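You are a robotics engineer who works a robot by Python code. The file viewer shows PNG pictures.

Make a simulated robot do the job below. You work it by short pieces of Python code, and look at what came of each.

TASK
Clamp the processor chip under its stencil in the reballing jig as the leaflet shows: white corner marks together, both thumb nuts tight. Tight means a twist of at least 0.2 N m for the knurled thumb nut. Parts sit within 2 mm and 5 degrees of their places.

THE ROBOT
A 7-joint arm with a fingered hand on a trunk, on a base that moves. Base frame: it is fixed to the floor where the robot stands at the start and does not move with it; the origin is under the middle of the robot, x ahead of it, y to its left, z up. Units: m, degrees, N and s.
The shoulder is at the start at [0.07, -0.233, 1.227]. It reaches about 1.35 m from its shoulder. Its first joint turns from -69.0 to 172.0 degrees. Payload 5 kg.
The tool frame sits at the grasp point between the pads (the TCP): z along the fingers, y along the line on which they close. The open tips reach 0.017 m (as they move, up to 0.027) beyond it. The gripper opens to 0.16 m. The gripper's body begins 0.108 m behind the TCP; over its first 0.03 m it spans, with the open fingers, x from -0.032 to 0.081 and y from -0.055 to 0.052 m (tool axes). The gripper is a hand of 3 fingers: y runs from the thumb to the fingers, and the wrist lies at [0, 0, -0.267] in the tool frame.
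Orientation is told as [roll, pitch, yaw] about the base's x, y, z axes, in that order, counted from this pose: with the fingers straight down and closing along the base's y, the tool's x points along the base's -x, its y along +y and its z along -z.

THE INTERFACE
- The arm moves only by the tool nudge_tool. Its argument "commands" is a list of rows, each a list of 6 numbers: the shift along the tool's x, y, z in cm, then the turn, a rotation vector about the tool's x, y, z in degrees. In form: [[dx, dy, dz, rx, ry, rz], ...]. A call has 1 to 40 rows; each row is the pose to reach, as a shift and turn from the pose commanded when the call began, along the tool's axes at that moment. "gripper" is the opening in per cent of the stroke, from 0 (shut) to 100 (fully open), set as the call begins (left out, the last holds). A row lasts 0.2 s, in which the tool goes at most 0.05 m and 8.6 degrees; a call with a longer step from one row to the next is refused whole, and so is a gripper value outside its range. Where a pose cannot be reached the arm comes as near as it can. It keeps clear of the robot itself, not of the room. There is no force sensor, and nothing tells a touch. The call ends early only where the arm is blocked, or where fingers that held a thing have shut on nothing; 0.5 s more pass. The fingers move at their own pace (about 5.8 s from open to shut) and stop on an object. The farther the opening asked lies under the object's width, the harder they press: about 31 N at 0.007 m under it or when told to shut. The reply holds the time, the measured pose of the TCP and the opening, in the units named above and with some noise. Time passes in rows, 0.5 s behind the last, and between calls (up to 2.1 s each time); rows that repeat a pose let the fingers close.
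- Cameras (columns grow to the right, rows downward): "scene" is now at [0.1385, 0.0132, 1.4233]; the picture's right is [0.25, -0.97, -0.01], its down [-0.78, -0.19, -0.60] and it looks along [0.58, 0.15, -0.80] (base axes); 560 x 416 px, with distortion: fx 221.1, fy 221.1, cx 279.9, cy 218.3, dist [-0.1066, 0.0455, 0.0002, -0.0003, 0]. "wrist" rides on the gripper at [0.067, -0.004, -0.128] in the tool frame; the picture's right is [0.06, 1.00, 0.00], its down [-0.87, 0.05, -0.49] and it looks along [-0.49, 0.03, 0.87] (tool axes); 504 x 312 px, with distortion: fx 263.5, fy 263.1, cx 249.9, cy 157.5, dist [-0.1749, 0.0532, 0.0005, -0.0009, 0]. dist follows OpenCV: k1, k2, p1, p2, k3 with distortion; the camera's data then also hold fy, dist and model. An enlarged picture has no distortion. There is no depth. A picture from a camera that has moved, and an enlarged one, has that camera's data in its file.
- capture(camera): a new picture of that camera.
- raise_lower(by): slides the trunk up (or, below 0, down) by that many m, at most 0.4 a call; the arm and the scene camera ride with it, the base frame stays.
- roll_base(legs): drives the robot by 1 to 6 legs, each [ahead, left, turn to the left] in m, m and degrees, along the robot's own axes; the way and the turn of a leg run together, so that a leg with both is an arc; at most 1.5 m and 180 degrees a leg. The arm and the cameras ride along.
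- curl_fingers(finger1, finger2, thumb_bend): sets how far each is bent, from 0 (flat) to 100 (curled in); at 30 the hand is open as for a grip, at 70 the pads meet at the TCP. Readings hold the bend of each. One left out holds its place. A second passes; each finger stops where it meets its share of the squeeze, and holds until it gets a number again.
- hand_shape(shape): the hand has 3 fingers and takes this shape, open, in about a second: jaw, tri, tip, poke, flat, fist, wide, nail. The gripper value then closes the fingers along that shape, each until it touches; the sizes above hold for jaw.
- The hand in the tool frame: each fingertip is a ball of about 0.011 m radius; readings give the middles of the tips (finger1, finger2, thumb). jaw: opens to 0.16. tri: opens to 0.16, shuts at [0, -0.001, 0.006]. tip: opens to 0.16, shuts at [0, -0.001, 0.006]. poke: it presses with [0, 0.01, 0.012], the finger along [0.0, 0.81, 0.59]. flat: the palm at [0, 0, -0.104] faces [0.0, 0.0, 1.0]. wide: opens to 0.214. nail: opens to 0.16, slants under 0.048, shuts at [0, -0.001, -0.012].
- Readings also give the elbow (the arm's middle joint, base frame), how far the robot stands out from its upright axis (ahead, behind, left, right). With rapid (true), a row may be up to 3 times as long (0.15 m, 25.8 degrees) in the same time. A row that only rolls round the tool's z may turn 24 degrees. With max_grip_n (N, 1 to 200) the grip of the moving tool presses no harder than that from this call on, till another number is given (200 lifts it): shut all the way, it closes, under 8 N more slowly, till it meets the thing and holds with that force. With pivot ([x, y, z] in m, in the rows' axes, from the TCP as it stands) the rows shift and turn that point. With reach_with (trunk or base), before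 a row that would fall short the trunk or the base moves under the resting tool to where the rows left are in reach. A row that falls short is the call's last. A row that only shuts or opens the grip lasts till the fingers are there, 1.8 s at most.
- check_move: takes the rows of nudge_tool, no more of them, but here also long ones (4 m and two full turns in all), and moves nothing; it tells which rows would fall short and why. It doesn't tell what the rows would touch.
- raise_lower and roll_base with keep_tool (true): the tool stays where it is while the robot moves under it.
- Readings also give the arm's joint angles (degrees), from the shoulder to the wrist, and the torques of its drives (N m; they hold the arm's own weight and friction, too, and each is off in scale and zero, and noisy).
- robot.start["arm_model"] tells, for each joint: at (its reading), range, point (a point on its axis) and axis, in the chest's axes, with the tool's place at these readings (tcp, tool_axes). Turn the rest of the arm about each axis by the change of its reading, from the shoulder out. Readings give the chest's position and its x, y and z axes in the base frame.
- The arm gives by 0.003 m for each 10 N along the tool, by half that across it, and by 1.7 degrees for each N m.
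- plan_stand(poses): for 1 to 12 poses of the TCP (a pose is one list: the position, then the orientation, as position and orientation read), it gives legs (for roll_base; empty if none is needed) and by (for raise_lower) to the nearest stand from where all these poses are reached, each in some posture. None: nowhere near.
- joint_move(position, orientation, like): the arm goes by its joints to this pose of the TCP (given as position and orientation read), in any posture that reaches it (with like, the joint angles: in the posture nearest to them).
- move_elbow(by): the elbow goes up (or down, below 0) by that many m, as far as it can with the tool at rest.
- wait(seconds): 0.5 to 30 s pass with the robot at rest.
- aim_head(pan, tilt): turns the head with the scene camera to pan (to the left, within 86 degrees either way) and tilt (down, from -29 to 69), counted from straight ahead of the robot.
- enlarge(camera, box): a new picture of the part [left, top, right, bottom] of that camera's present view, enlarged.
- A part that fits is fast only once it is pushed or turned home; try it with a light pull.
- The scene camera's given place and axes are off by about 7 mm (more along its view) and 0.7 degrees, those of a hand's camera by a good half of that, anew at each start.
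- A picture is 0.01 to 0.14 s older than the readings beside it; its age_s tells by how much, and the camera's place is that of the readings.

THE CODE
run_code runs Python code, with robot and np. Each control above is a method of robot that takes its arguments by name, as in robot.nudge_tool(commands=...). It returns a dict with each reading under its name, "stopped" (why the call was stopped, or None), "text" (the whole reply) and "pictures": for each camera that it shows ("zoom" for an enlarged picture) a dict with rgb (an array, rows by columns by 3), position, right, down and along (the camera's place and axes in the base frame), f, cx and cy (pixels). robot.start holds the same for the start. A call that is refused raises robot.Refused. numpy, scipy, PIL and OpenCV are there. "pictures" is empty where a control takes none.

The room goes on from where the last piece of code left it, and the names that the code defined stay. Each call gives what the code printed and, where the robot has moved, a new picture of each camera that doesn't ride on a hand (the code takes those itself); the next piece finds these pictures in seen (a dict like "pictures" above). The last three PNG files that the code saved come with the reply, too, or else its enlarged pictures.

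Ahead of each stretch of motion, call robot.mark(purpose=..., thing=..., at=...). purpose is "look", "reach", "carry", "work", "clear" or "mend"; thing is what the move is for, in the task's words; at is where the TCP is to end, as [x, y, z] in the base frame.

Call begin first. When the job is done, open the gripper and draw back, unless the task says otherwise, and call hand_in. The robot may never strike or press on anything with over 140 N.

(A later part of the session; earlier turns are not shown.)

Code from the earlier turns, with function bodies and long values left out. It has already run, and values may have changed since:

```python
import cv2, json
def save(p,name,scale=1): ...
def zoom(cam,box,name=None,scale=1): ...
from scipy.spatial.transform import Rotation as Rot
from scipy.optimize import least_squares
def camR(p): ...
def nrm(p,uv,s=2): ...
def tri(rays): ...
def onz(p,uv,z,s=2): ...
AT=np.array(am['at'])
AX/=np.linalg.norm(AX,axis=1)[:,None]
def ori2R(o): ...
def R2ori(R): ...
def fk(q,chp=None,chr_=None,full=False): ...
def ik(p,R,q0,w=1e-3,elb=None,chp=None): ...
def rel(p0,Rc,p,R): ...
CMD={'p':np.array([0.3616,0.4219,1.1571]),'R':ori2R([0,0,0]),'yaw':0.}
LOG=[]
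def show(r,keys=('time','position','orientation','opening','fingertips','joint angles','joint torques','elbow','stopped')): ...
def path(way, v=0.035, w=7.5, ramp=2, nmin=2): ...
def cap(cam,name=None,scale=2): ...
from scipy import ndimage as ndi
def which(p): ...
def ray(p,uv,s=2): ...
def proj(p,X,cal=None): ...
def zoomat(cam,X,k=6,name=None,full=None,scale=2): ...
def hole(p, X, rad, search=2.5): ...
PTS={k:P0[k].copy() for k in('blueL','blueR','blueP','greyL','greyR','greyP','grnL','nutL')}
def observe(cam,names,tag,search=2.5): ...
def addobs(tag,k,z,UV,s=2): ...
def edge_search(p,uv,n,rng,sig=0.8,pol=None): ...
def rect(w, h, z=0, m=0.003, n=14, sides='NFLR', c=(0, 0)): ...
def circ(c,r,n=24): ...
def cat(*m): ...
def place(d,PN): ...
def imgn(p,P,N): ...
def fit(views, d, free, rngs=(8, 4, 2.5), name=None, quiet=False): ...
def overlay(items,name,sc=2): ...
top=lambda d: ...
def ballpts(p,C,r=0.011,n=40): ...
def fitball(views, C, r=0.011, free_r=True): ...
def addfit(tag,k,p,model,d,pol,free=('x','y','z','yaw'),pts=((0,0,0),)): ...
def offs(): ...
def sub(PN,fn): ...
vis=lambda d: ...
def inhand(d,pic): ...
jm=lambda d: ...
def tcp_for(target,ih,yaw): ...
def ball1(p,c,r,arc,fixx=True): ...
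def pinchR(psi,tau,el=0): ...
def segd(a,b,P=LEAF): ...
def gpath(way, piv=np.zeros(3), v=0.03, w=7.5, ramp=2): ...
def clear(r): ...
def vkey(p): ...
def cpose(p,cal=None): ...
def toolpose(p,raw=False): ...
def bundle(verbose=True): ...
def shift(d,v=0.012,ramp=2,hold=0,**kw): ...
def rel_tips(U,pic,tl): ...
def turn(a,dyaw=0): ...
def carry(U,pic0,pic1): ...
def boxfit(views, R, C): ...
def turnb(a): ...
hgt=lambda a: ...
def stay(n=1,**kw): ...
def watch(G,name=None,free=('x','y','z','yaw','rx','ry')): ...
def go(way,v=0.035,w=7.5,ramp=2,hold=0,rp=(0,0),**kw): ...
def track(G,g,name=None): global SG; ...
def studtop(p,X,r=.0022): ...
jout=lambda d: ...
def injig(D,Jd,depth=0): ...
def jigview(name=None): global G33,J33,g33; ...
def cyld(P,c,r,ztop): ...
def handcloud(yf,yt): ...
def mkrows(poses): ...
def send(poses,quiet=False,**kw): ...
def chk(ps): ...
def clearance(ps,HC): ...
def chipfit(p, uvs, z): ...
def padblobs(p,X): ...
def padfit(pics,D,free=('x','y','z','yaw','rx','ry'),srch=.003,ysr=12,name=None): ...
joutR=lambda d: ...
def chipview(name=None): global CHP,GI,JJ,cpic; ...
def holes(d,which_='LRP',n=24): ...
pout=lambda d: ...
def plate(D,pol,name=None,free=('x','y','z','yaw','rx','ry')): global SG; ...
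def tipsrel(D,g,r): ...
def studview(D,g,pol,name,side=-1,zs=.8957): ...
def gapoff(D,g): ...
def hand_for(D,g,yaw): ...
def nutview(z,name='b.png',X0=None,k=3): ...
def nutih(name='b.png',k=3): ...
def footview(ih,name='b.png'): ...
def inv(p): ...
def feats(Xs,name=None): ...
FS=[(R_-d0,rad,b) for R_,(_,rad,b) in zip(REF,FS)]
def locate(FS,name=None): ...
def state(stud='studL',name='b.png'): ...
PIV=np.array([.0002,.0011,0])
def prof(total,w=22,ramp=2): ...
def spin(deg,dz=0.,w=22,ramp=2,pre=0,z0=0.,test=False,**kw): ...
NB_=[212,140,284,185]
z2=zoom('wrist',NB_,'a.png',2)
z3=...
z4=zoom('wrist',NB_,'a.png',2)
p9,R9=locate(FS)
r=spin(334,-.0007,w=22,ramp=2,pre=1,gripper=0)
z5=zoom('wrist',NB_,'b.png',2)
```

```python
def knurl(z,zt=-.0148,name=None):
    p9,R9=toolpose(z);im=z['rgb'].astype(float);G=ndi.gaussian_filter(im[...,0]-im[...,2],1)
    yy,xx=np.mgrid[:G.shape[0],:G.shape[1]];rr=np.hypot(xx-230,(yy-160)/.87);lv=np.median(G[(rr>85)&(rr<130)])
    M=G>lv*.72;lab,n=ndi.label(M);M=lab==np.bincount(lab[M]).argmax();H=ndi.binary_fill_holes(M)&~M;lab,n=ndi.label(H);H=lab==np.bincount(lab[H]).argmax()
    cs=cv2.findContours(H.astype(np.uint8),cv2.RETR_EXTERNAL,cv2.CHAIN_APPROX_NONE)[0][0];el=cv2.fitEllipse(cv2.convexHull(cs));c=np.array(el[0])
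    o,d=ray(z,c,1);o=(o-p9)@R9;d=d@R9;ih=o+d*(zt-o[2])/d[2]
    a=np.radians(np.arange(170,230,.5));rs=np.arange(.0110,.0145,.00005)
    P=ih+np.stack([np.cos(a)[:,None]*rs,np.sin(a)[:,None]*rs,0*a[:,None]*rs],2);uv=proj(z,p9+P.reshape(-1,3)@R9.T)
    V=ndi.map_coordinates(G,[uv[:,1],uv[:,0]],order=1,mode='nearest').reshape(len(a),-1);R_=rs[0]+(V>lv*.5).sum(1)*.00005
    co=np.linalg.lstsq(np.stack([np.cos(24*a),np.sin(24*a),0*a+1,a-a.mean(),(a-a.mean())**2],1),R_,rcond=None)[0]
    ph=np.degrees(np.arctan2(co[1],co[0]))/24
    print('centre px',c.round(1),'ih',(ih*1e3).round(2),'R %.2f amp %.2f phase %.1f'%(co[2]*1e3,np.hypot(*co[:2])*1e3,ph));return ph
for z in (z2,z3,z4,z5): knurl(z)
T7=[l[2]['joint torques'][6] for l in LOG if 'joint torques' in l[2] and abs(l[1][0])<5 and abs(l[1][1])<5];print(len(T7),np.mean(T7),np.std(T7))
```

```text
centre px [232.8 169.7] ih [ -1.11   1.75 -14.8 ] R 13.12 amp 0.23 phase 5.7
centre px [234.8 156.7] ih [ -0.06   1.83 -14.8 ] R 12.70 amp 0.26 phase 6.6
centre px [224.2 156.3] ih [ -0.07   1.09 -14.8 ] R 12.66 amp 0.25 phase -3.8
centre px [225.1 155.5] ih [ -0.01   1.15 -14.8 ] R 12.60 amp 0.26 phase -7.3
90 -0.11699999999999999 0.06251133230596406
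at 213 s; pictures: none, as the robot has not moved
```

```python
r=spin(-330,0,w=23.5,ramp=1,pre=1,gripper=16)
z6=zoom('wrist',NB_,'a.png',2);ph=knurl(z6);p9,R9=locate(FS)
r=spin(100,0,w=18,ramp=1,pre=1,gripper=0,max_grip_n=14)
z7=zoom('wrist',NB_,'b.png',2);ph=knurl(z7);tq=r['joint torques'][6]+.117;print('tq',tq)
while tq<.13 and CMD['yaw']>0:
    r=spin(37,0,w=14,ramp=1);z8=zoom('wrist',NB_,'c.png',2);ph2=knurl(z8);tq=r['joint torques'][6]+.117;dp=(ph2-ph+7.5)%15-7.5;ph=ph2;print('tq',round(tq,2),'slip',round(dp,1))
    if abs(dp)>3: break
```

```text
cmd [0.4368 0.1361 0.884 ] 290.0
time=218.0; position=[0.4378, 0.1346, 0.885]; orientation=[0.1, 0.2, -69.6]; opening=0.0256; fingertips=[[0.0146, 0.0242, -0.0109], [-0.015, 0.0242, -0.0115], [-0.0003, -0.0247, -0.0129]]; joint angles=[127.8, -5.4, -120.1, 130.0, -42.2, 10.0, -160.9]; joint torques=[37.41, 13.73, 7.97, -6.26, -0.5, -0.01, -0.12]; elbow=[0.5189, -0.1475, 1.5503]; stopped=None
centre px [236.2 135.9] ih [  1.61   1.83 -14.8 ] R 12.53 amp 0.25 phase -6.7
n 3 corr mm [-0.5 -0.1 -1.6] res [0.02, 0.09, 0.08] tool [0.436  0.134  0.8839] [  0.09   0.09 -69.59]
cmd [0.4374 0.1377 0.884 ] 190.0
time=220.9; position=[0.4375, 0.1375, 0.8835]; orientation=[-0.3, 0.1, -170.0]; opening=0.0126; fingertips=[[0.0148, 0.0153, -0.0123], [-0.0152, 0.0152, -0.0116], [-0.0011, -0.0208, -0.0133]]; joint angles=[122.5, -2.9, -115.6, 129.6, -49.8, 9.1, -61.5]; joint torques=[40.47, 11.58, 9.01, -7.09, -0.79, -0.16, -0.11]; elbow=[0.5448, -0.1685, 1.512]; stopped=None
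centre px [231.8 147.5] ih [  0.67   1.58 -14.8 ] R 12.48 amp 0.26 phase 5.2
tq 0.007000000000000006
cmd [0.4381 0.1377 0.884 ] 153.0
time=222.1; position=[0.4388, 0.1361, 0.8852]; orientation=[-0.2, -0.1, 152.9]; opening=0.0125; fingertips=[[0.0148, 0.0153, -0.0123], [-0.015, 0.0164, -0.0124], [0.0002, -0.02, -0.014]]; joint angles=[120.6, -2.1, -113.9, 129.4, -52.7, 8.9, -24.9]; joint torques=[41.55, 10.4, 11.28, -7.39, 0.09, -0.46, -0.13]; elbow=[0.5581, -0.1798, 1.4974]; stopped=None
centre px [238.9 144.8] ih [  0.91   2.06 -14.8 ] R 12.46 amp 0.26 phase 5.7
tq -0.01 slip 0.5
cmd [0.4387 0.1373 0.884 ] 116.0
time=223.3; position=[0.4398, 0.1372, 0.8836]; orientation=[-0.3, 0.0, 115.7]; opening=0.0125; fingertips=[[0.0148, 0.0153, -0.0123], [-0.015, 0.0164, -0.0124], [0.0002, -0.02, -0.014]]; joint angles=[118.9, -1.5, -112.6, 129.4, -55.0, 8.2, 12.0]; joint torques=[39.99, 9.3, 11.05, -6.59, 0.42, -0.36, -0.08]; elbow=[0.5695, -0.1848, 1.4843]; stopped=None
centre px [239.7 146. ] ih [  0.82   2.12 -14.8 ] R 12.53 amp 0.25 phase 4.8
tq 0.04 slip -0.9
cmd [0.4389 0.1366 0.884 ] 79.0
time=224.5; position=[0.4389, 0.1352, 0.8834]; orientation=[-0.1, -0.1, 79.0]; opening=0.0125; fingertips=[[0.0148, 0.0153, -0.0123], [-0.015, 0.0164, -0.0124], [0.0002, -0.02, -0.014]]; joint angles=[117.0, -0.6, -110.8, 129.2, -57.8, 8.2, 48.2]; joint torques=[41.67, 9.45, 12.53, -8.09, 0.04, -1.18, -0.2]; elbow=[0.5773, -0.1909, 1.4701]; stopped=None
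centre px [240.6 144. ] ih [  0.98   2.17 -14.8 ] R 12.49 amp 0.25 phase 2.2
tq -0.08 slip -2.6
cmd [0.4387 0.136  0.884 ] 42.0
time=225.6; position=[0.4388, 0.1347, 0.8832]; orientation=[0.1, -0.1, 42.1]; opening=0.0124; fingertips=[[0.0148, 0.0153, -0.0123], [-0.0148, 0.0152, -0.0121], [0.0002, -0.02, -0.014]]; joint angles=[115.4, 0.1, -109.5, 129.2, -59.9, 7.9, 84.8]; joint torques=[41.51, 9.23, 12.17, -6.65, -0.14, -0.48, -0.01]; elbow=[0.5829, -0.198, 1.4567]; stopped=None
centre px [239.9 140.4] ih [  1.26   2.1  -14.8 ] R 12.51 amp 0.25 phase 3.9
tq 0.11 slip 1.7
cmd [0.4381 0.1356 0.884 ] 5.0
time=226.9; position=[0.4366, 0.1345, 0.8852]; orientation=[0.3, 0.0, 5.3]; opening=0.012; fingertips=[[0.0149, 0.0125, -0.0126], [-0.0146, 0.0158, -0.0107], [-0.0001, -0.021, -0.0128]]; joint angles=[113.5, 0.5, -107.9, 129.3, -62.4, 7.3, 121.6]; joint torques=[43.41, 9.75, 13.21, -9.17, -0.18, -1.91, 0.06]; elbow=[0.5885, -0.2005, 1.4369]; stopped=None
centre px [228.8 166.3] ih [ -0.86   1.46 -14.8 ] R 12.74 amp 0.53 phase -5.0
tq 0.18 slip 6.1
at 227 s; pictures: scene, a.png, b.png, c.png
```

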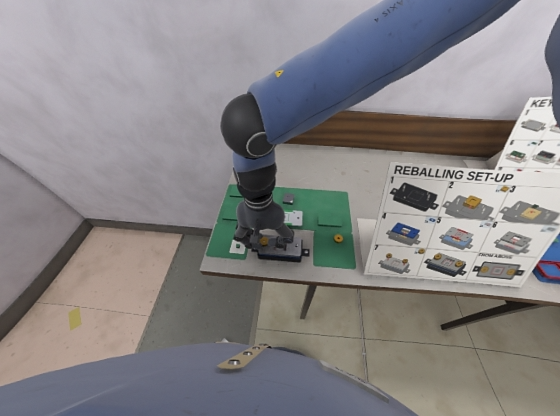

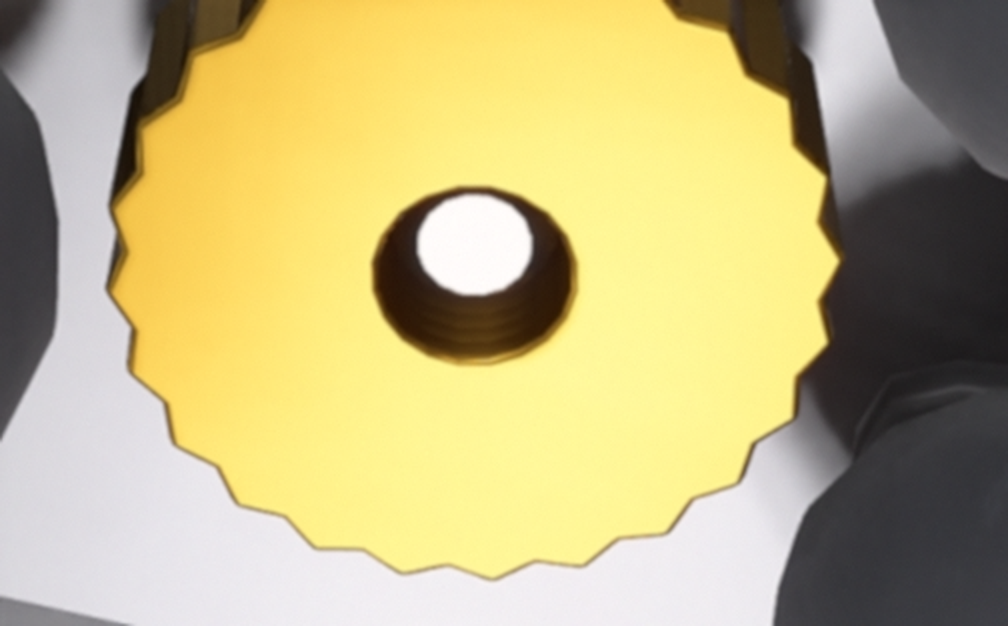

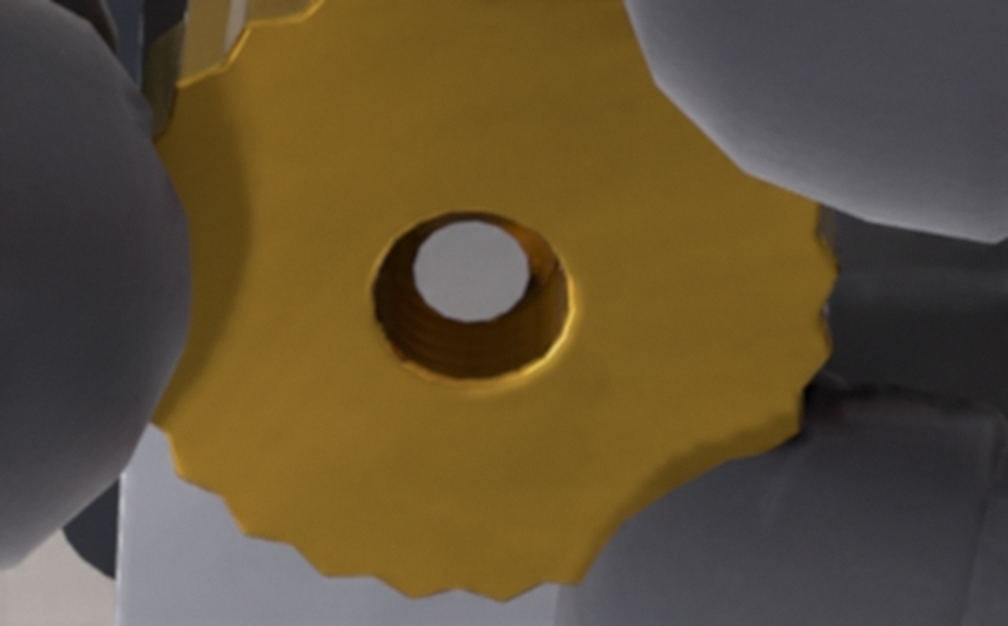

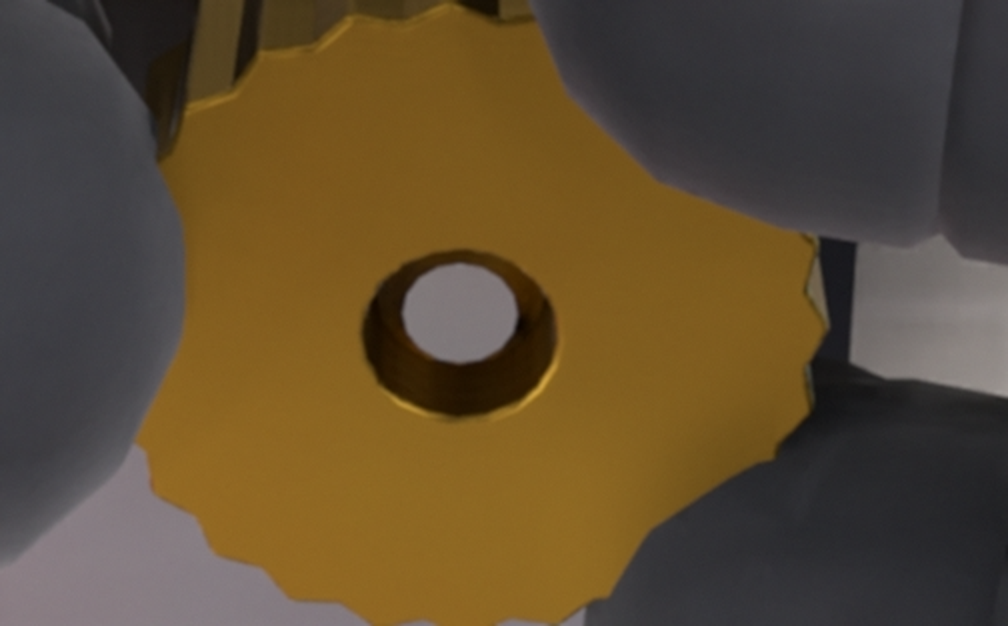

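```python
r=spin(20,0,w=5,ramp=0,pre=1,gripper=0,max_grip_n=30);z9=zoom('wrist',[212,142,284,187],'a.png',2);ph2=knurl(z9)
tqs=[r['joint torques'][6]+.117]
for _ in range(2):
    r2=robot.wait(seconds=.5);tqs.append(r2['joint torques'][6]+.117);print(r2['joint torques'],r2['orientation'])
print(np.round(tqs,2));z10=zoom('wrist',[212,142,284,187]);knurl(z10);n=zoom('wrist',[162,110,330,214],'b.png',2);s=zoomat('scene',PTS['studL'],9,'c.png')
```

```text
cmd [0.4377 0.1355 0.884 ] -15.0
time=228.3; position=[0.4355, 0.1353, 0.8841]; orientation=[0.2, -0.1, -14.5]; opening=0.0091; fingertips=[[0.0147, 0.0093, -0.0127], [-0.0146, 0.0158, -0.0107], [0.0, -0.02, -0.0128]]; joint angles=[112.7, 0.7, -107.2, 129.4, -63.4, 7.0, 141.5]; joint torques=[46.2, 11.94, 10.31, -9.78, -3.34, -2.31, 0.1]; elbow=[0.5915, -0.2025, 1.435]; stopped=None
centre px [230.4 170.2] ih [ -2.29   1.67 -14.8 ] R 12.97 amp 0.23 phase -4.6
[46.91, 13.39, 10.15, -11.36, -3.25, -2.87, 0.05] [0.1, -0.1, -14.5]
[46.81, 13.54, 9.94, -11.67, -3.52, -2.82, 0.08] [0.1, -0.1, -14.5]
[0.22 0.17 0.2 ]
centre px [230.1 168.7] ih [ -2.16   1.64 -14.8 ] R 12.77 amp 0.54 phase -3.9
at 229 s; pictures: scene, a.png, b.png, c.png
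```

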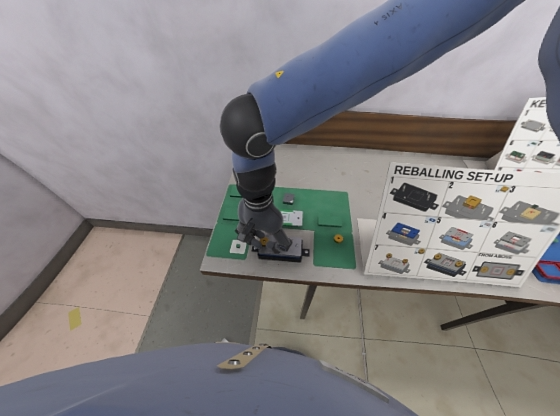

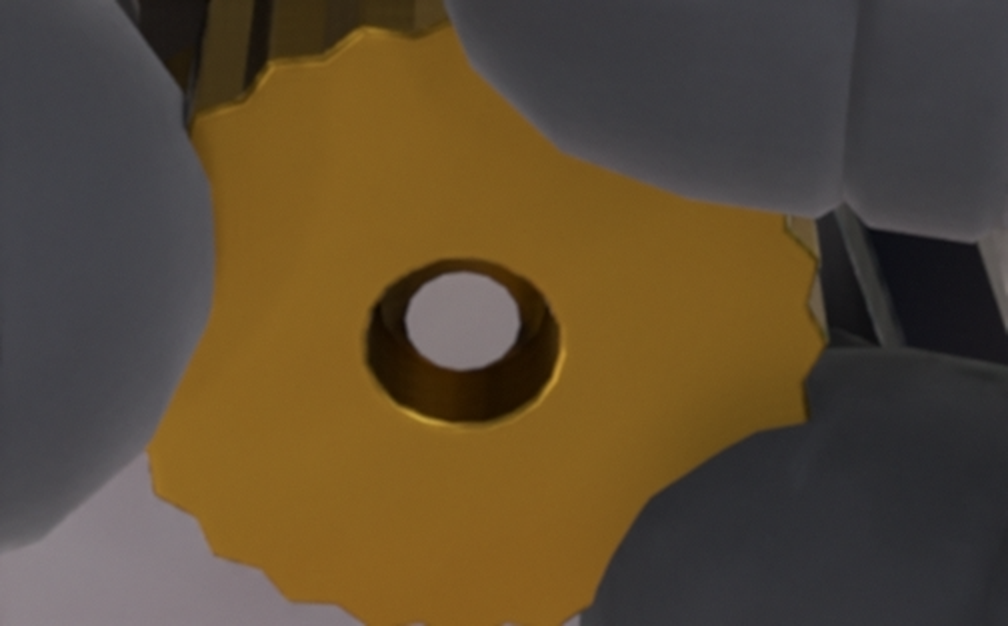

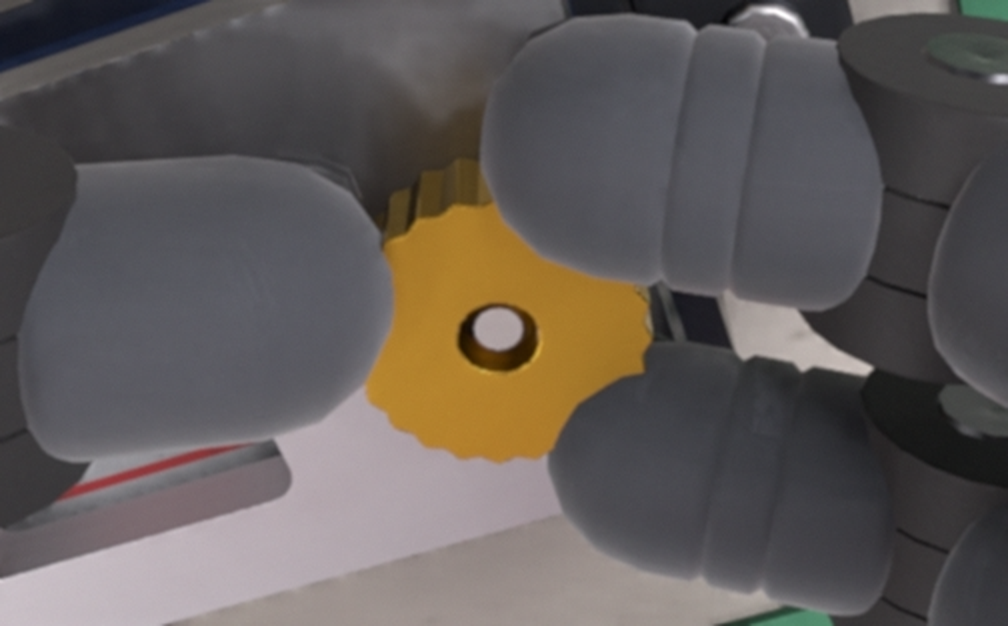

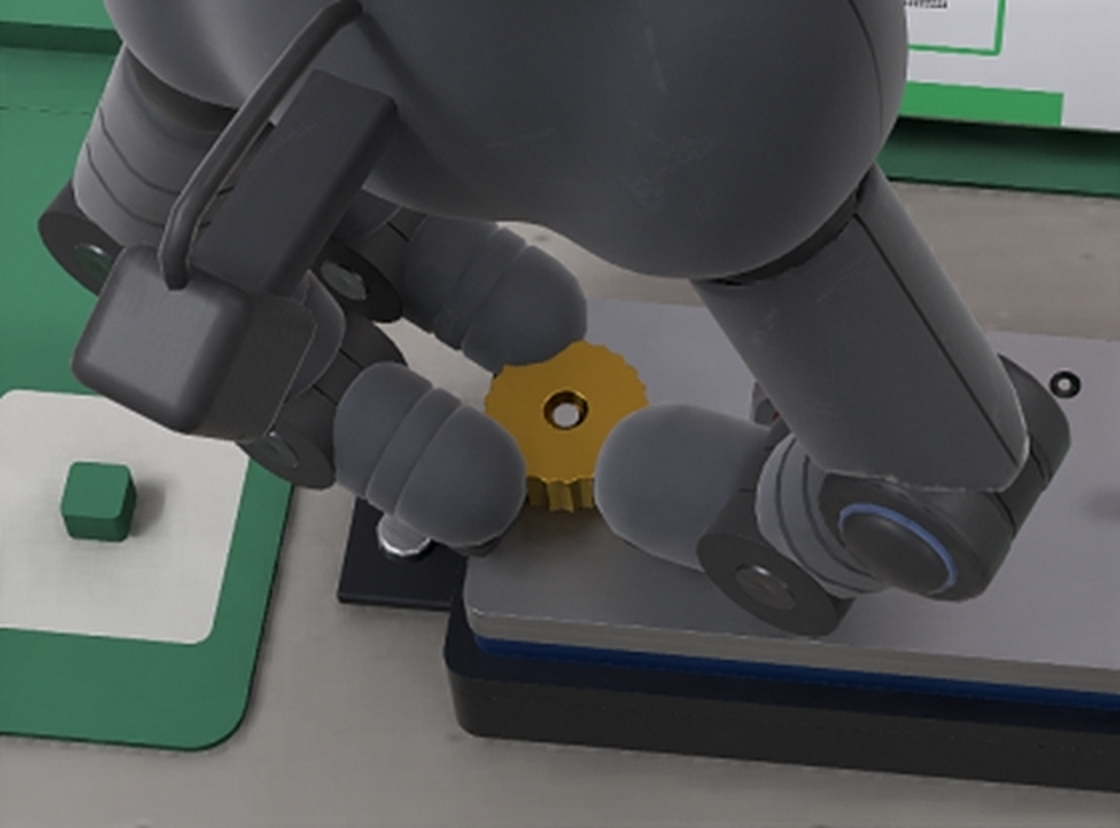

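```python
ims=[]
for z,c in ((z7,(235,149)),(z8,(230,168)),(z9,(232,171))):
    a=z['rgb'][c[1]-60:c[1]+60,c[0]-65:c[0]+65];ims.append(cv2.resize(np.clip(a*1.6,0,255).astype(np.uint8),None,fx=4,fy=4,interpolation=cv2.INTER_CUBIC))
save(np.hstack(ims),'a.png')
sA=zoomat('scene',PTS['studL'],14,'b.png')
print(r['text'])
```

```text
time: 228.3
position: [0.4355, 0.1353, 0.8841]
orientation: [0.2, -0.1, -14.5]
opening: 0.0091
shape: nail
bend: [75.0, 72.0, 57.0]
fingertips: [[0.0147, 0.0093, -0.0127], [-0.0146, 0.0158, -0.0107], [0.0, -0.02, -0.0128]]
joint angles: [112.7, 0.7, -107.2, 129.4, -63.4, 7.0, 141.5]
joint torques: [46.2, 11.94, 10.31, -9.78, -3.34, -2.31, 0.1]
elbow: [0.5915, -0.2025, 1.435]
joints allow a turn about the tool's z of: [30.0, -310.0]
trunk travel left (down, up): [-0.617, 0.323]
robot x, y, heading: [0.0026, 0.0013, -0.1]
stands out: [0.702, 0.28, 0.28, 0.318]
chest position: [0.0091, -0.0062, 1.2285]
chest axes: [[1.0, 0.0001, -0.0081], [0.0, 1.0, 0.0061], [0.0081, -0.0061, 0.9999]]
head pan, tilt: [14.2, 52.9]
at 229 s; pictures: a.png, b.png
```

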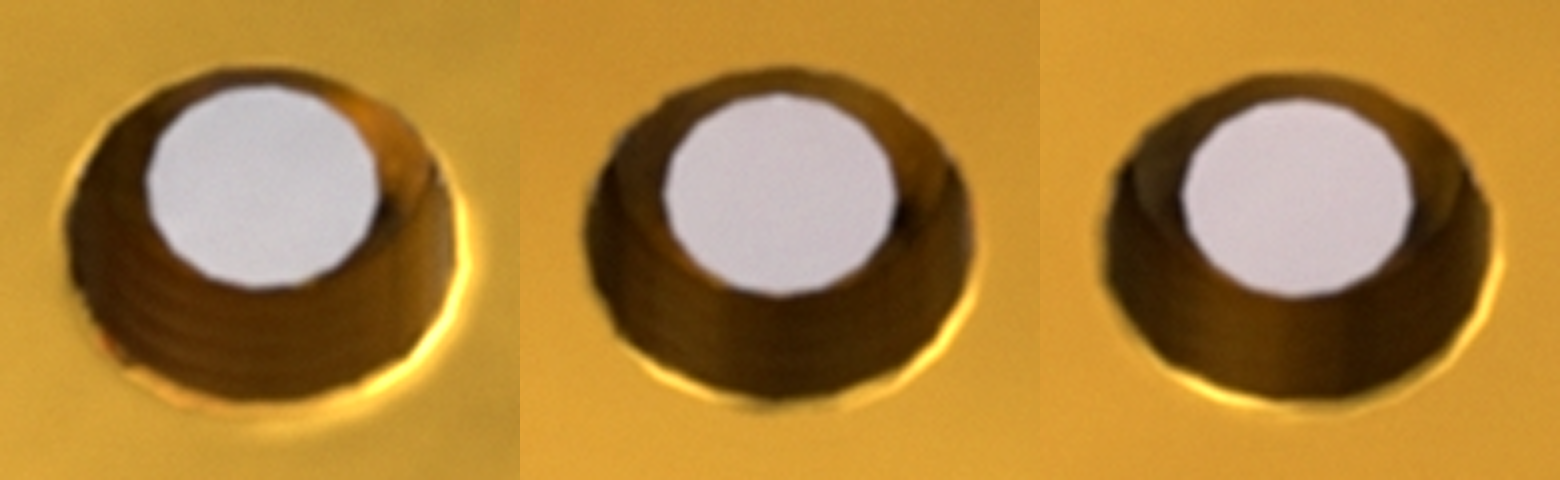

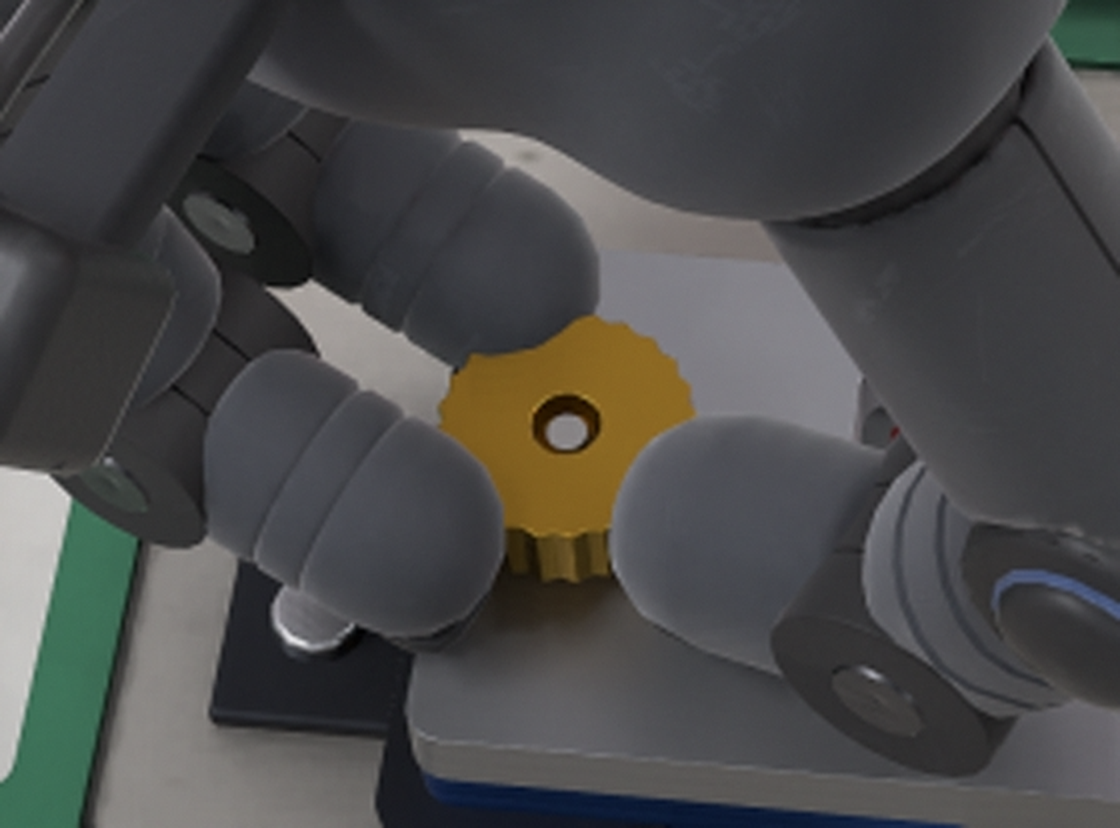

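```python
def bore(z,c,zt=-.0148):
    p9,R9=toolpose(z);g=ndi.gaussian_filter(z['rgb'][...,0].astype(float),.7)
    o,d=ray(z,np.array(c,float),1);o=(o-p9)@R9;d=d@R9;ih=o+d*(zt-o[2])/d[2]
    a=np.radians(np.arange(0,360,1.));rs=np.arange(.0029,.0044,.00001)
    for it in range(3):
        P=ih+np.stack([np.cos(a)[:,None]*rs,np.sin(a)[:,None]*rs,0*a[:,None]*rs],2);uv=proj(z,p9+P.reshape(-1,3)@R9.T)
        V=ndi.map_coordinates(g,[uv[:,1],uv[:,0]],order=3,mode='nearest').reshape(len(a),-1);R_=rs[ndi.gaussian_filter1d(V,5,axis=1,order=1,mode='nearest').argmax(1)]
        ih[:2]+=2*np.array([(R_*np.cos(a)).mean(),(R_*np.sin(a)).mean()])
    e=np.clip(R_-ndi.gaussian_filter1d(R_,12,mode='wrap'),-6e-5,6e-5);Fq=np.fft.rfft(e)/180
    k=10+np.abs(Fq[10:40]).argmax();print('R %.2f'%(R_.mean()*1e3),'N',k,'amp',(np.abs(Fq[k])*1e3).round(3),'phase',(-np.degrees(np.angle(Fq[k]))/k).round(1))
for z,c in ((z2,(233,170)),(z3,(235,157)),(z4,(224,157)),(z5,(225,156)),(z6,(236,137)),(z7,(235,149)),(z8,(230,168)),(z9,(232,171)),(z10,(232,170))): bore(z,c)
# gravity model
def links(q,chp,chr_):
    R=np.eye(3);Rs=[]
    for i in range(7): R=R@Rot.from_rotvec(AX[i]*np.radians(q[i]-AT[i])).as_matrix();Rs.append(chr_@R)
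    return Rs
def regs(rr):
    q=np.array(rr['joint angles']);chp=np.array(rr['chest position']);chr_=np.array(rr['chest axes']).T
    p,Rt,pts,axs=fk(q,chp,chr_,True);Rs=links(q,chp,chr_);Y=np.zeros((7,21+7))
    for j in range(7):
        for i in range(j,7): Y[j,3*i:3*i+3]=np.cross([0,0,1],axs[j])@Rs[i]
        Y[j,21+j]=1
    return Y,p,Rt,pts,axs
LL=[l[2] for l in LOG if 'joint torques' in l[2] and (l[2]['time']<177 or l[2]['opening']>.02)]
sg=np.array([.6,.5,.5,.4,.1,.1,.05]);Ys=np.array([regs(l)[0] for l in LL]);Ts=np.array([l['joint torques'] for l in LL])
sol=least_squares(lambda x:np.r_[(((Ys@x[:28])*(1+x[28:])-Ts)/sg).ravel(),x[:28]*.01,x[28:]/.05],np.zeros(35),loss='soft_l1',f_scale=1.);GX=sol.x
print('res',np.median(np.abs((Ys@GX[:28])*(1+GX[28:])-Ts),0)*1.48,'off',GX[21:28],'scale',GX[28:])
def wrench(rs,ih):
    Y,p,Rt,pts,axs=regs(rs[0]);t=np.mean([x['joint torques'] for x in rs],0)/(1+GX[28:])-Y@GX[:28];c=p+Rt@ih
    Jm=np.hstack([np.cross(axs,c-pts)@Rt,axs@Rt]);W=1/sg*np.sqrt(len(rs));A=np.vstack([Jm*W[:,None],np.diag([.02,.02,.02,1/.15,1/.15,.1])])
    w=np.linalg.lstsq(A,np.r_[t*W,np.zeros(6)],rcond=None)[0];print('force on nut (tool axes)',w[:3].round(1),'moments',w[3:].round(3),'t7',t[6].round(3));return w
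wrench([r],np.array([-.0023,.0015,-.013]));wrench([r2],np.array([-.0023,.0015,-.013]))
for l in LOG[-14:]: print(round(l[1][2]),end=' ');wrench([l[2]],np.array([0,.0015,-.013]))
```

```text
R 3.54 N 10 amp 0.018 phase 4.8
R 3.48 N 20 amp 0.016 phase -8.2
R 3.56 N 10 amp 0.021 phase 12.4
R 3.43 N 20 amp 0.013 phase -0.4
R 3.50 N 20 amp 0.017 phase 5.1
R 3.39 N 12 amp 0.014 phase 11.9
R 3.38 N 20 amp 0.013 phase -1.8
R 3.39 N 12 amp 0.016 phase 12.5
R 3.39 N 20 amp 0.017 phase 3.2
res [0.6773 0.5854 0.4717 0.4193 0.1003 0.1116 0.0442] off [ 2.995   1.345  -1.1251 -1.9736  0.0984 -0.0886 -0.1205] scale [ 0.0088  0.0459 -0.0626  0.0025 -0.0194  0.0096 -0.0013]
force on nut (tool axes) [-11.4   1.4  -2.1] moments [-0.004 -0.176  0.194] t7 0.22
force on nut (tool axes) [-13.9   2.9  -2. ] moments [ 0.017 -0.011  0.185] t7 0.201
278 force on nut (tool axes) [-0.  -0.2 -1. ] moments [ 0.028 -0.062 -0.049] t7 -0.05
-40 force on nut (tool axes) [-1.3 -1.3 -1.3] moments [ 0.045 -0.038 -0.033] t7 -0.03
294 force on nut (tool axes) [0.1 0.  0.9] moments [0.041 0.066 0.034] t7 0.03
-40 force on nut (tool axes) [-0.9  0.  -1.3] moments [ 0.02   0.071 -0.287] t7 -0.29
294 force on nut (tool axes) [-0.1  0.   0.6] moments [-0.007 -0.063  0.007] t7 0.01
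-40 force on nut (tool axes) [-2.9  0.9 -2.1] moments [ 0.063 -0.002 -0.083] t7 -0.08
290 force on nut (tool axes) [-0.3 -0.2  0.6] moments [-0.004 -0.013 -0.001] t7 -0.0
190 force on nut (tool axes) [ 1.3  0.3 -0.7] moments [-0.083 -0.077  0.014] t7 0.01
153 force on nut (tool axes) [-0.8 -2.5 -2.4] moments [-0.056  0.022 -0.012] t7 -0.009
116 force on nut (tool axes) [-2.9 -0.9  1. ] moments [-0.035  0.001  0.038] t7 0.041
79 force on nut (tool axes) [-4.4 -1.7 -0.9] moments [ 0.047  0.007 -0.089] t7 -0.079
42 force on nut (tool axes) [-2.   0.7 -1.4] moments [-0.008  0.006  0.109] t7 0.111
5 force on nut (tool axes) [-5.6  4.3 -1.6] moments [-0.049 -0.043  0.17 ] t7 0.181
-15 force on nut (tool axes) [-11.4   1.4  -2.1] moments [-0.004 -0.177  0.19 ] t7 0.22
at 229 s; pictures: none, as the robot has not moved
```

```python
def rewind(deg,piv_new,dz=0.,w=20,gripper=17):
    global PIV
    c=CMD['p']+CMD['R']@PIV;y0=CMD['yaw'];ps=[(CMD['p'].copy(),[0,0,y0])]
    for a in prof(deg,w,1):
        y=y0+deg*a;ps.append((c+[0,0,dz*a]-ori2R([0,0,y])@(PIV+(piv_new-PIV)*a),[0,0,y]))
    r=send(ps,gripper=gripper);PIV=np.array(piv_new);return r
PIV0=PIV.copy();PIVT=np.array([.0030,.0018,0])
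try: r=rewind(50,PIVT)
except robot.Refused as e:
    print(e);r=rewind(50,PIVT,w=8)
NT_=[213,131,285,176]
z11=zoom('wrist',NT_,'a.png',2);ph=knurl(z11,-.0137);bore(z11,(235,158));n=zoom('wrist',[162,110,330,214],'b.png',2);sB=zoomat('scene',PTS['studL'],14,'c.png');print(toolpose(z11)[0])
```

```text
cmd [0.4413 0.1369 0.884 ] [ 0.  0. 35.]
time=231.6; position=[0.4418, 0.1353, 0.8852]; orientation=[0.0, 0.0, 35.4]; opening=0.0281; fingertips=[[0.0161, 0.0238, -0.0117], [-0.0153, 0.0244, -0.0116], [-0.0001, -0.0262, -0.0135]]; joint angles=[115.1, 0.1, -109.3, 128.9, -60.4, 8.0, 91.3]; joint torques=[41.51, 8.4, 11.33, -4.84, -0.29, -0.07, 0.03]; elbow=[0.5837, -0.1979, 1.4554]; stopped=None
centre px [241.8 174. ] ih [  3.     2.63 -13.7 ] R 13.47 amp 0.35 phase 0.4
R 3.61 N 17 amp 0.011 phase 6.0
[0.4415 0.1347 0.884 ]
at 232 s; pictures: scene, a.png, b.png, c.png
```

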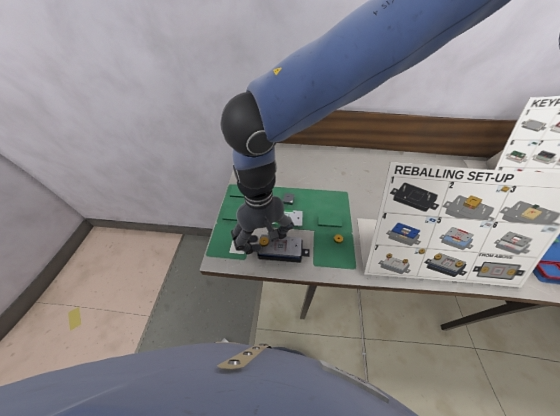

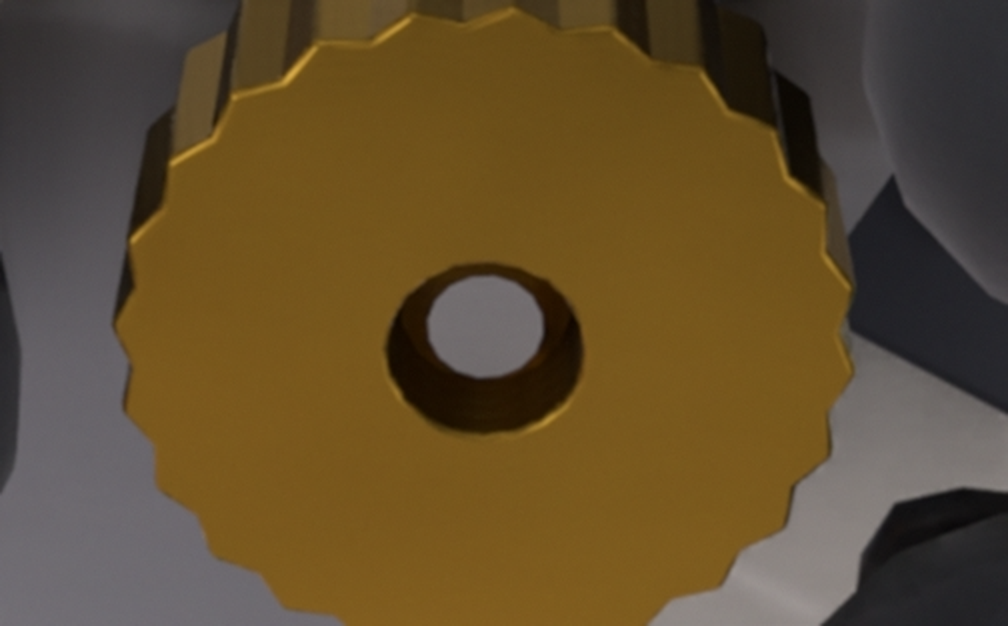

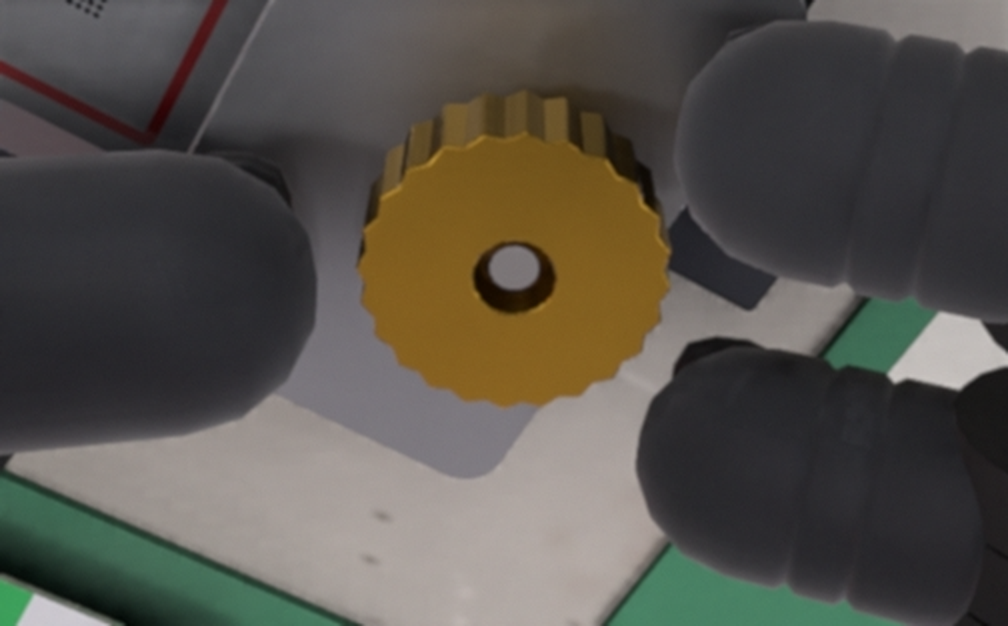

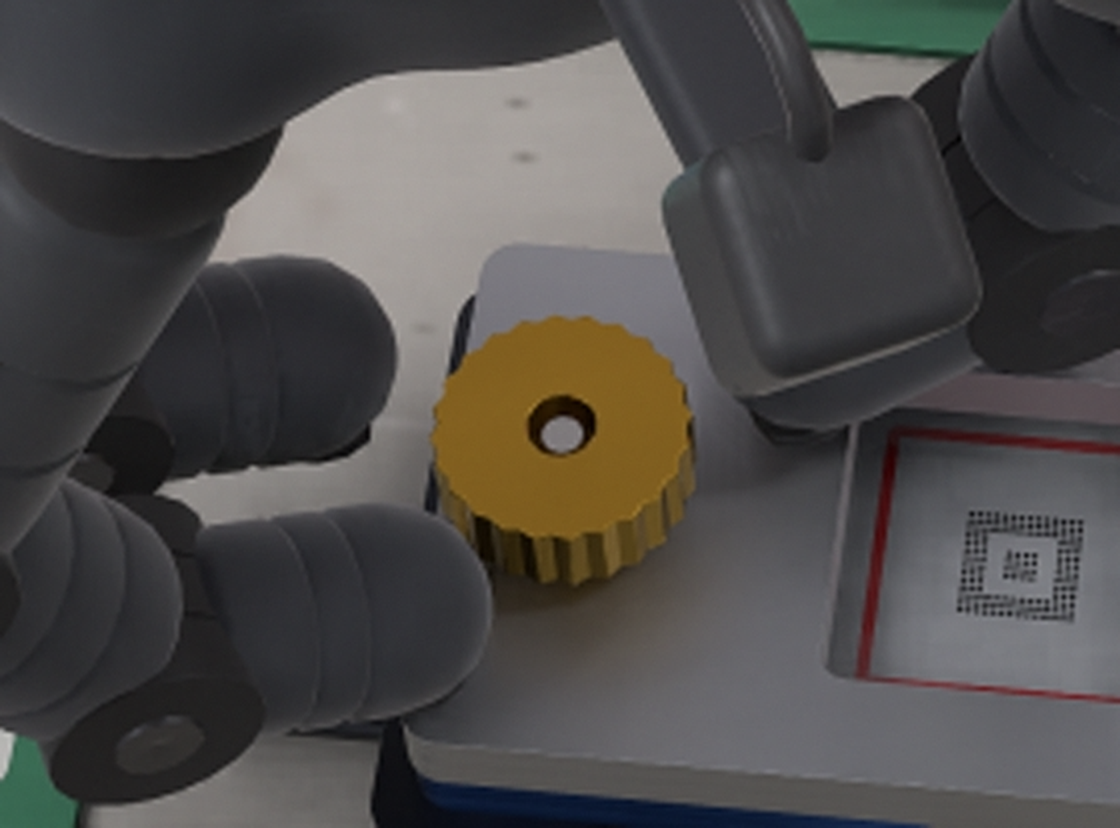

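```python
r=spin(15,0,w=4,ramp=0,pre=3,gripper=0,max_grip_n=40,z0=-.0003);wrench([r],np.array([.003,.002,-.013]));print(r['bend'])
z12=zoom('wrist',[213,137,285,182],'a.png',2);ph=knurl(z12,-.0137);bore(z12,(241,135));n=zoom('wrist',[162,110,330,214],'b.png',2);sC=zoomat('scene',PTS['studL'],14,'c.png')
```

```text
cmd [0.4412 0.136  0.8837] 20.0
time=234.6; position=[0.443, 0.1345, 0.8843]; orientation=[0.3, 0.2, 20.4]; opening=0.0088; fingertips=[[0.0145, 0.0183, -0.0119], [-0.0151, 0.004, -0.0138], [0.0005, -0.0179, -0.0149]]; joint angles=[114.4, 0.5, -109.0, 128.8, -60.9, 7.9, 105.7]; joint torques=[39.34, 6.18, 12.48, -3.1, 0.85, 1.28, 0.22]; elbow=[0.586, -0.203, 1.4477]; stopped=None
force on nut (tool axes) [ 5.5  2.7 -0.7] moments [0.062 0.051 0.345] t7 0.341
[72.0, 77.0, 57.0]
centre px [246.5 118.3] ih [  4.1    2.89 -13.7 ] R 12.30 amp 0.14 phase 4.2
R 3.39 N 22 amp 0.011 phase 5.9
at 235 s; pictures: scene, a.png, b.png, c.png
```

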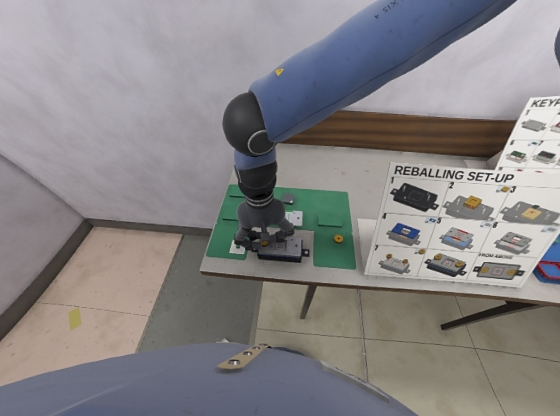

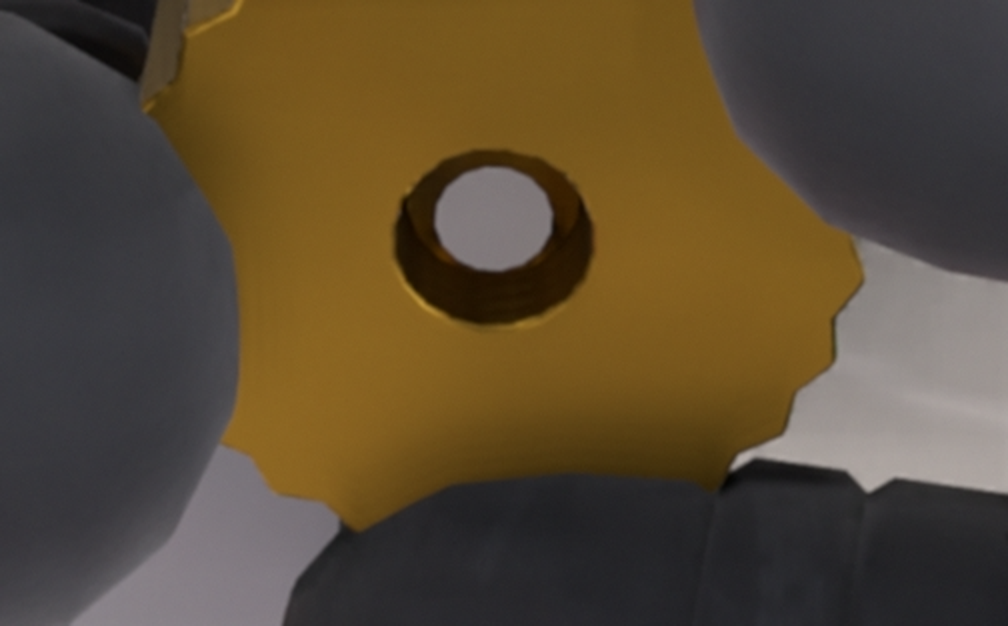

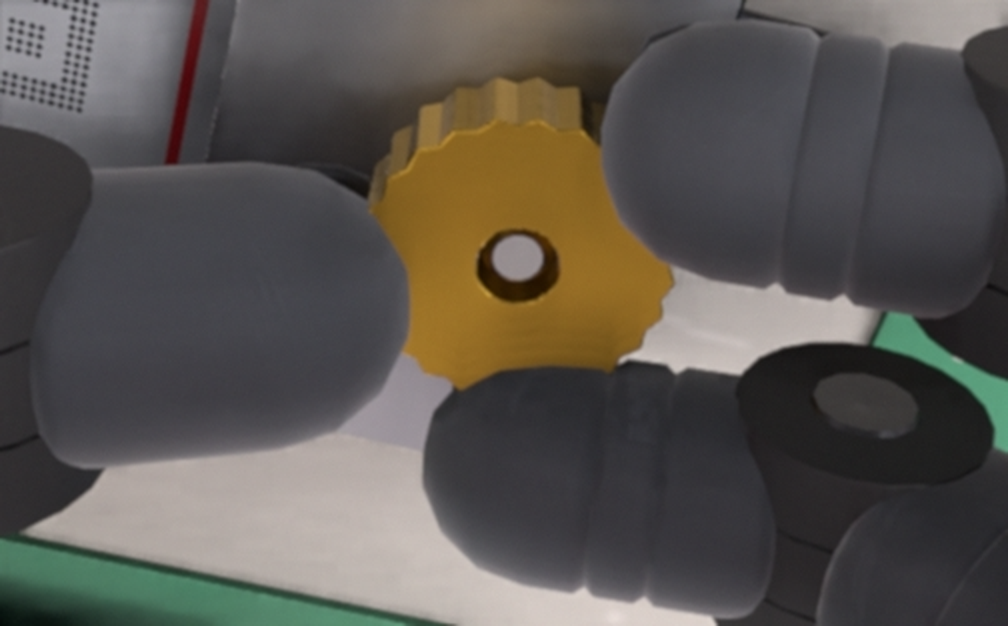

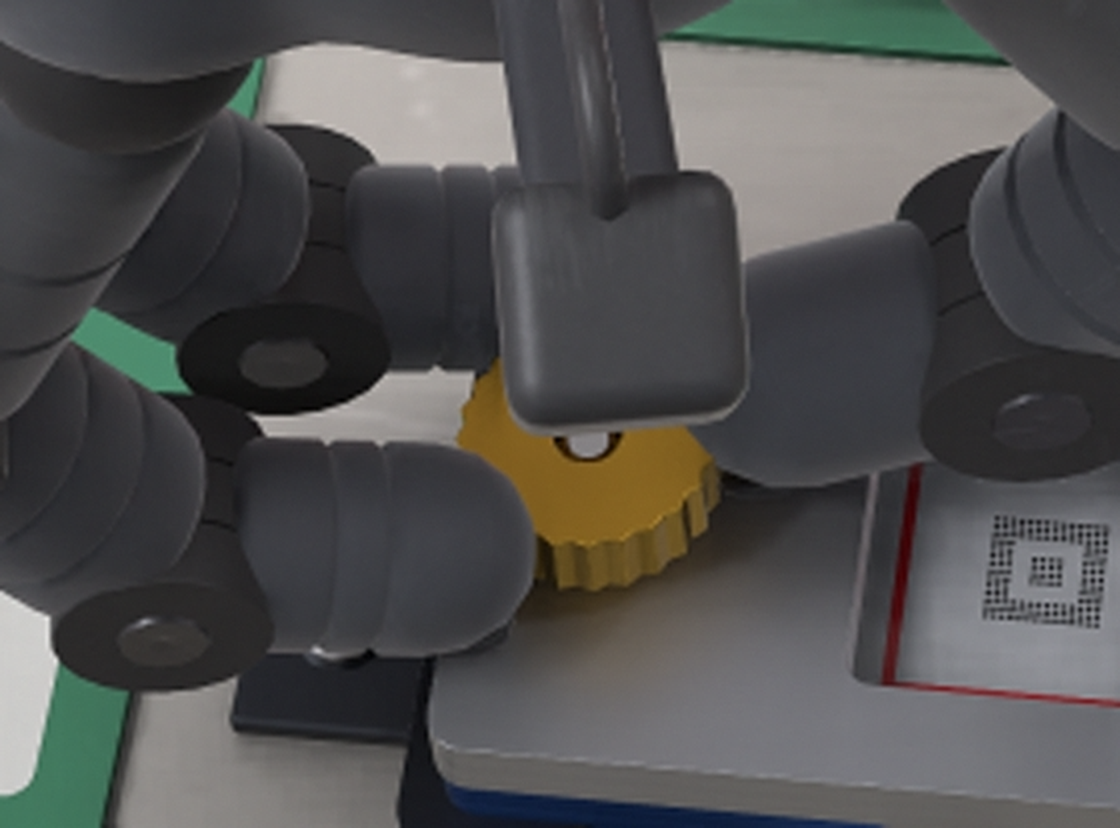

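```python
r=spin(7,0,w=3.5,ramp=0);wrench([r],np.array([.004,.002,-.013]))
r2=robot.wait(seconds=.5);wrench([r2],np.array([.004,.002,-.013]));print(r2['orientation'])
z13=zoom('wrist',[213,137,285,182],'a.png',2);sD=zoomat('scene',PTS['studL'],14,'c.png')
```

```text
cmd [0.4411 0.1356 0.8837] 13.0
time=235.3; position=[0.4428, 0.134, 0.8847]; orientation=[-0.2, 0.0, 13.8]; opening=0.0089; fingertips=[[0.0145, 0.0183, -0.0119], [-0.015, 0.0055, -0.0123], [0.0005, -0.0181, -0.0136]]; joint angles=[114.1, 0.5, -108.6, 128.8, -61.7, 7.7, 112.5]; joint torques=[40.17, 6.85, 13.16, -2.99, 1.48, 0.97, 0.26]; elbow=[0.5876, -0.2013, 1.4462]; stopped=None
force on nut (tool axes) [ 5.8  3.4 -1.8] moments [-0.088 -0.015  0.38 ] t7 0.381
force on nut (tool axes) [ 6.2  3.9 -0.4] moments [-0.04  -0.065  0.395] t7 0.401
[-0.2, 0.0, 13.8]
at 236 s; pictures: scene, a.png, c.png
```

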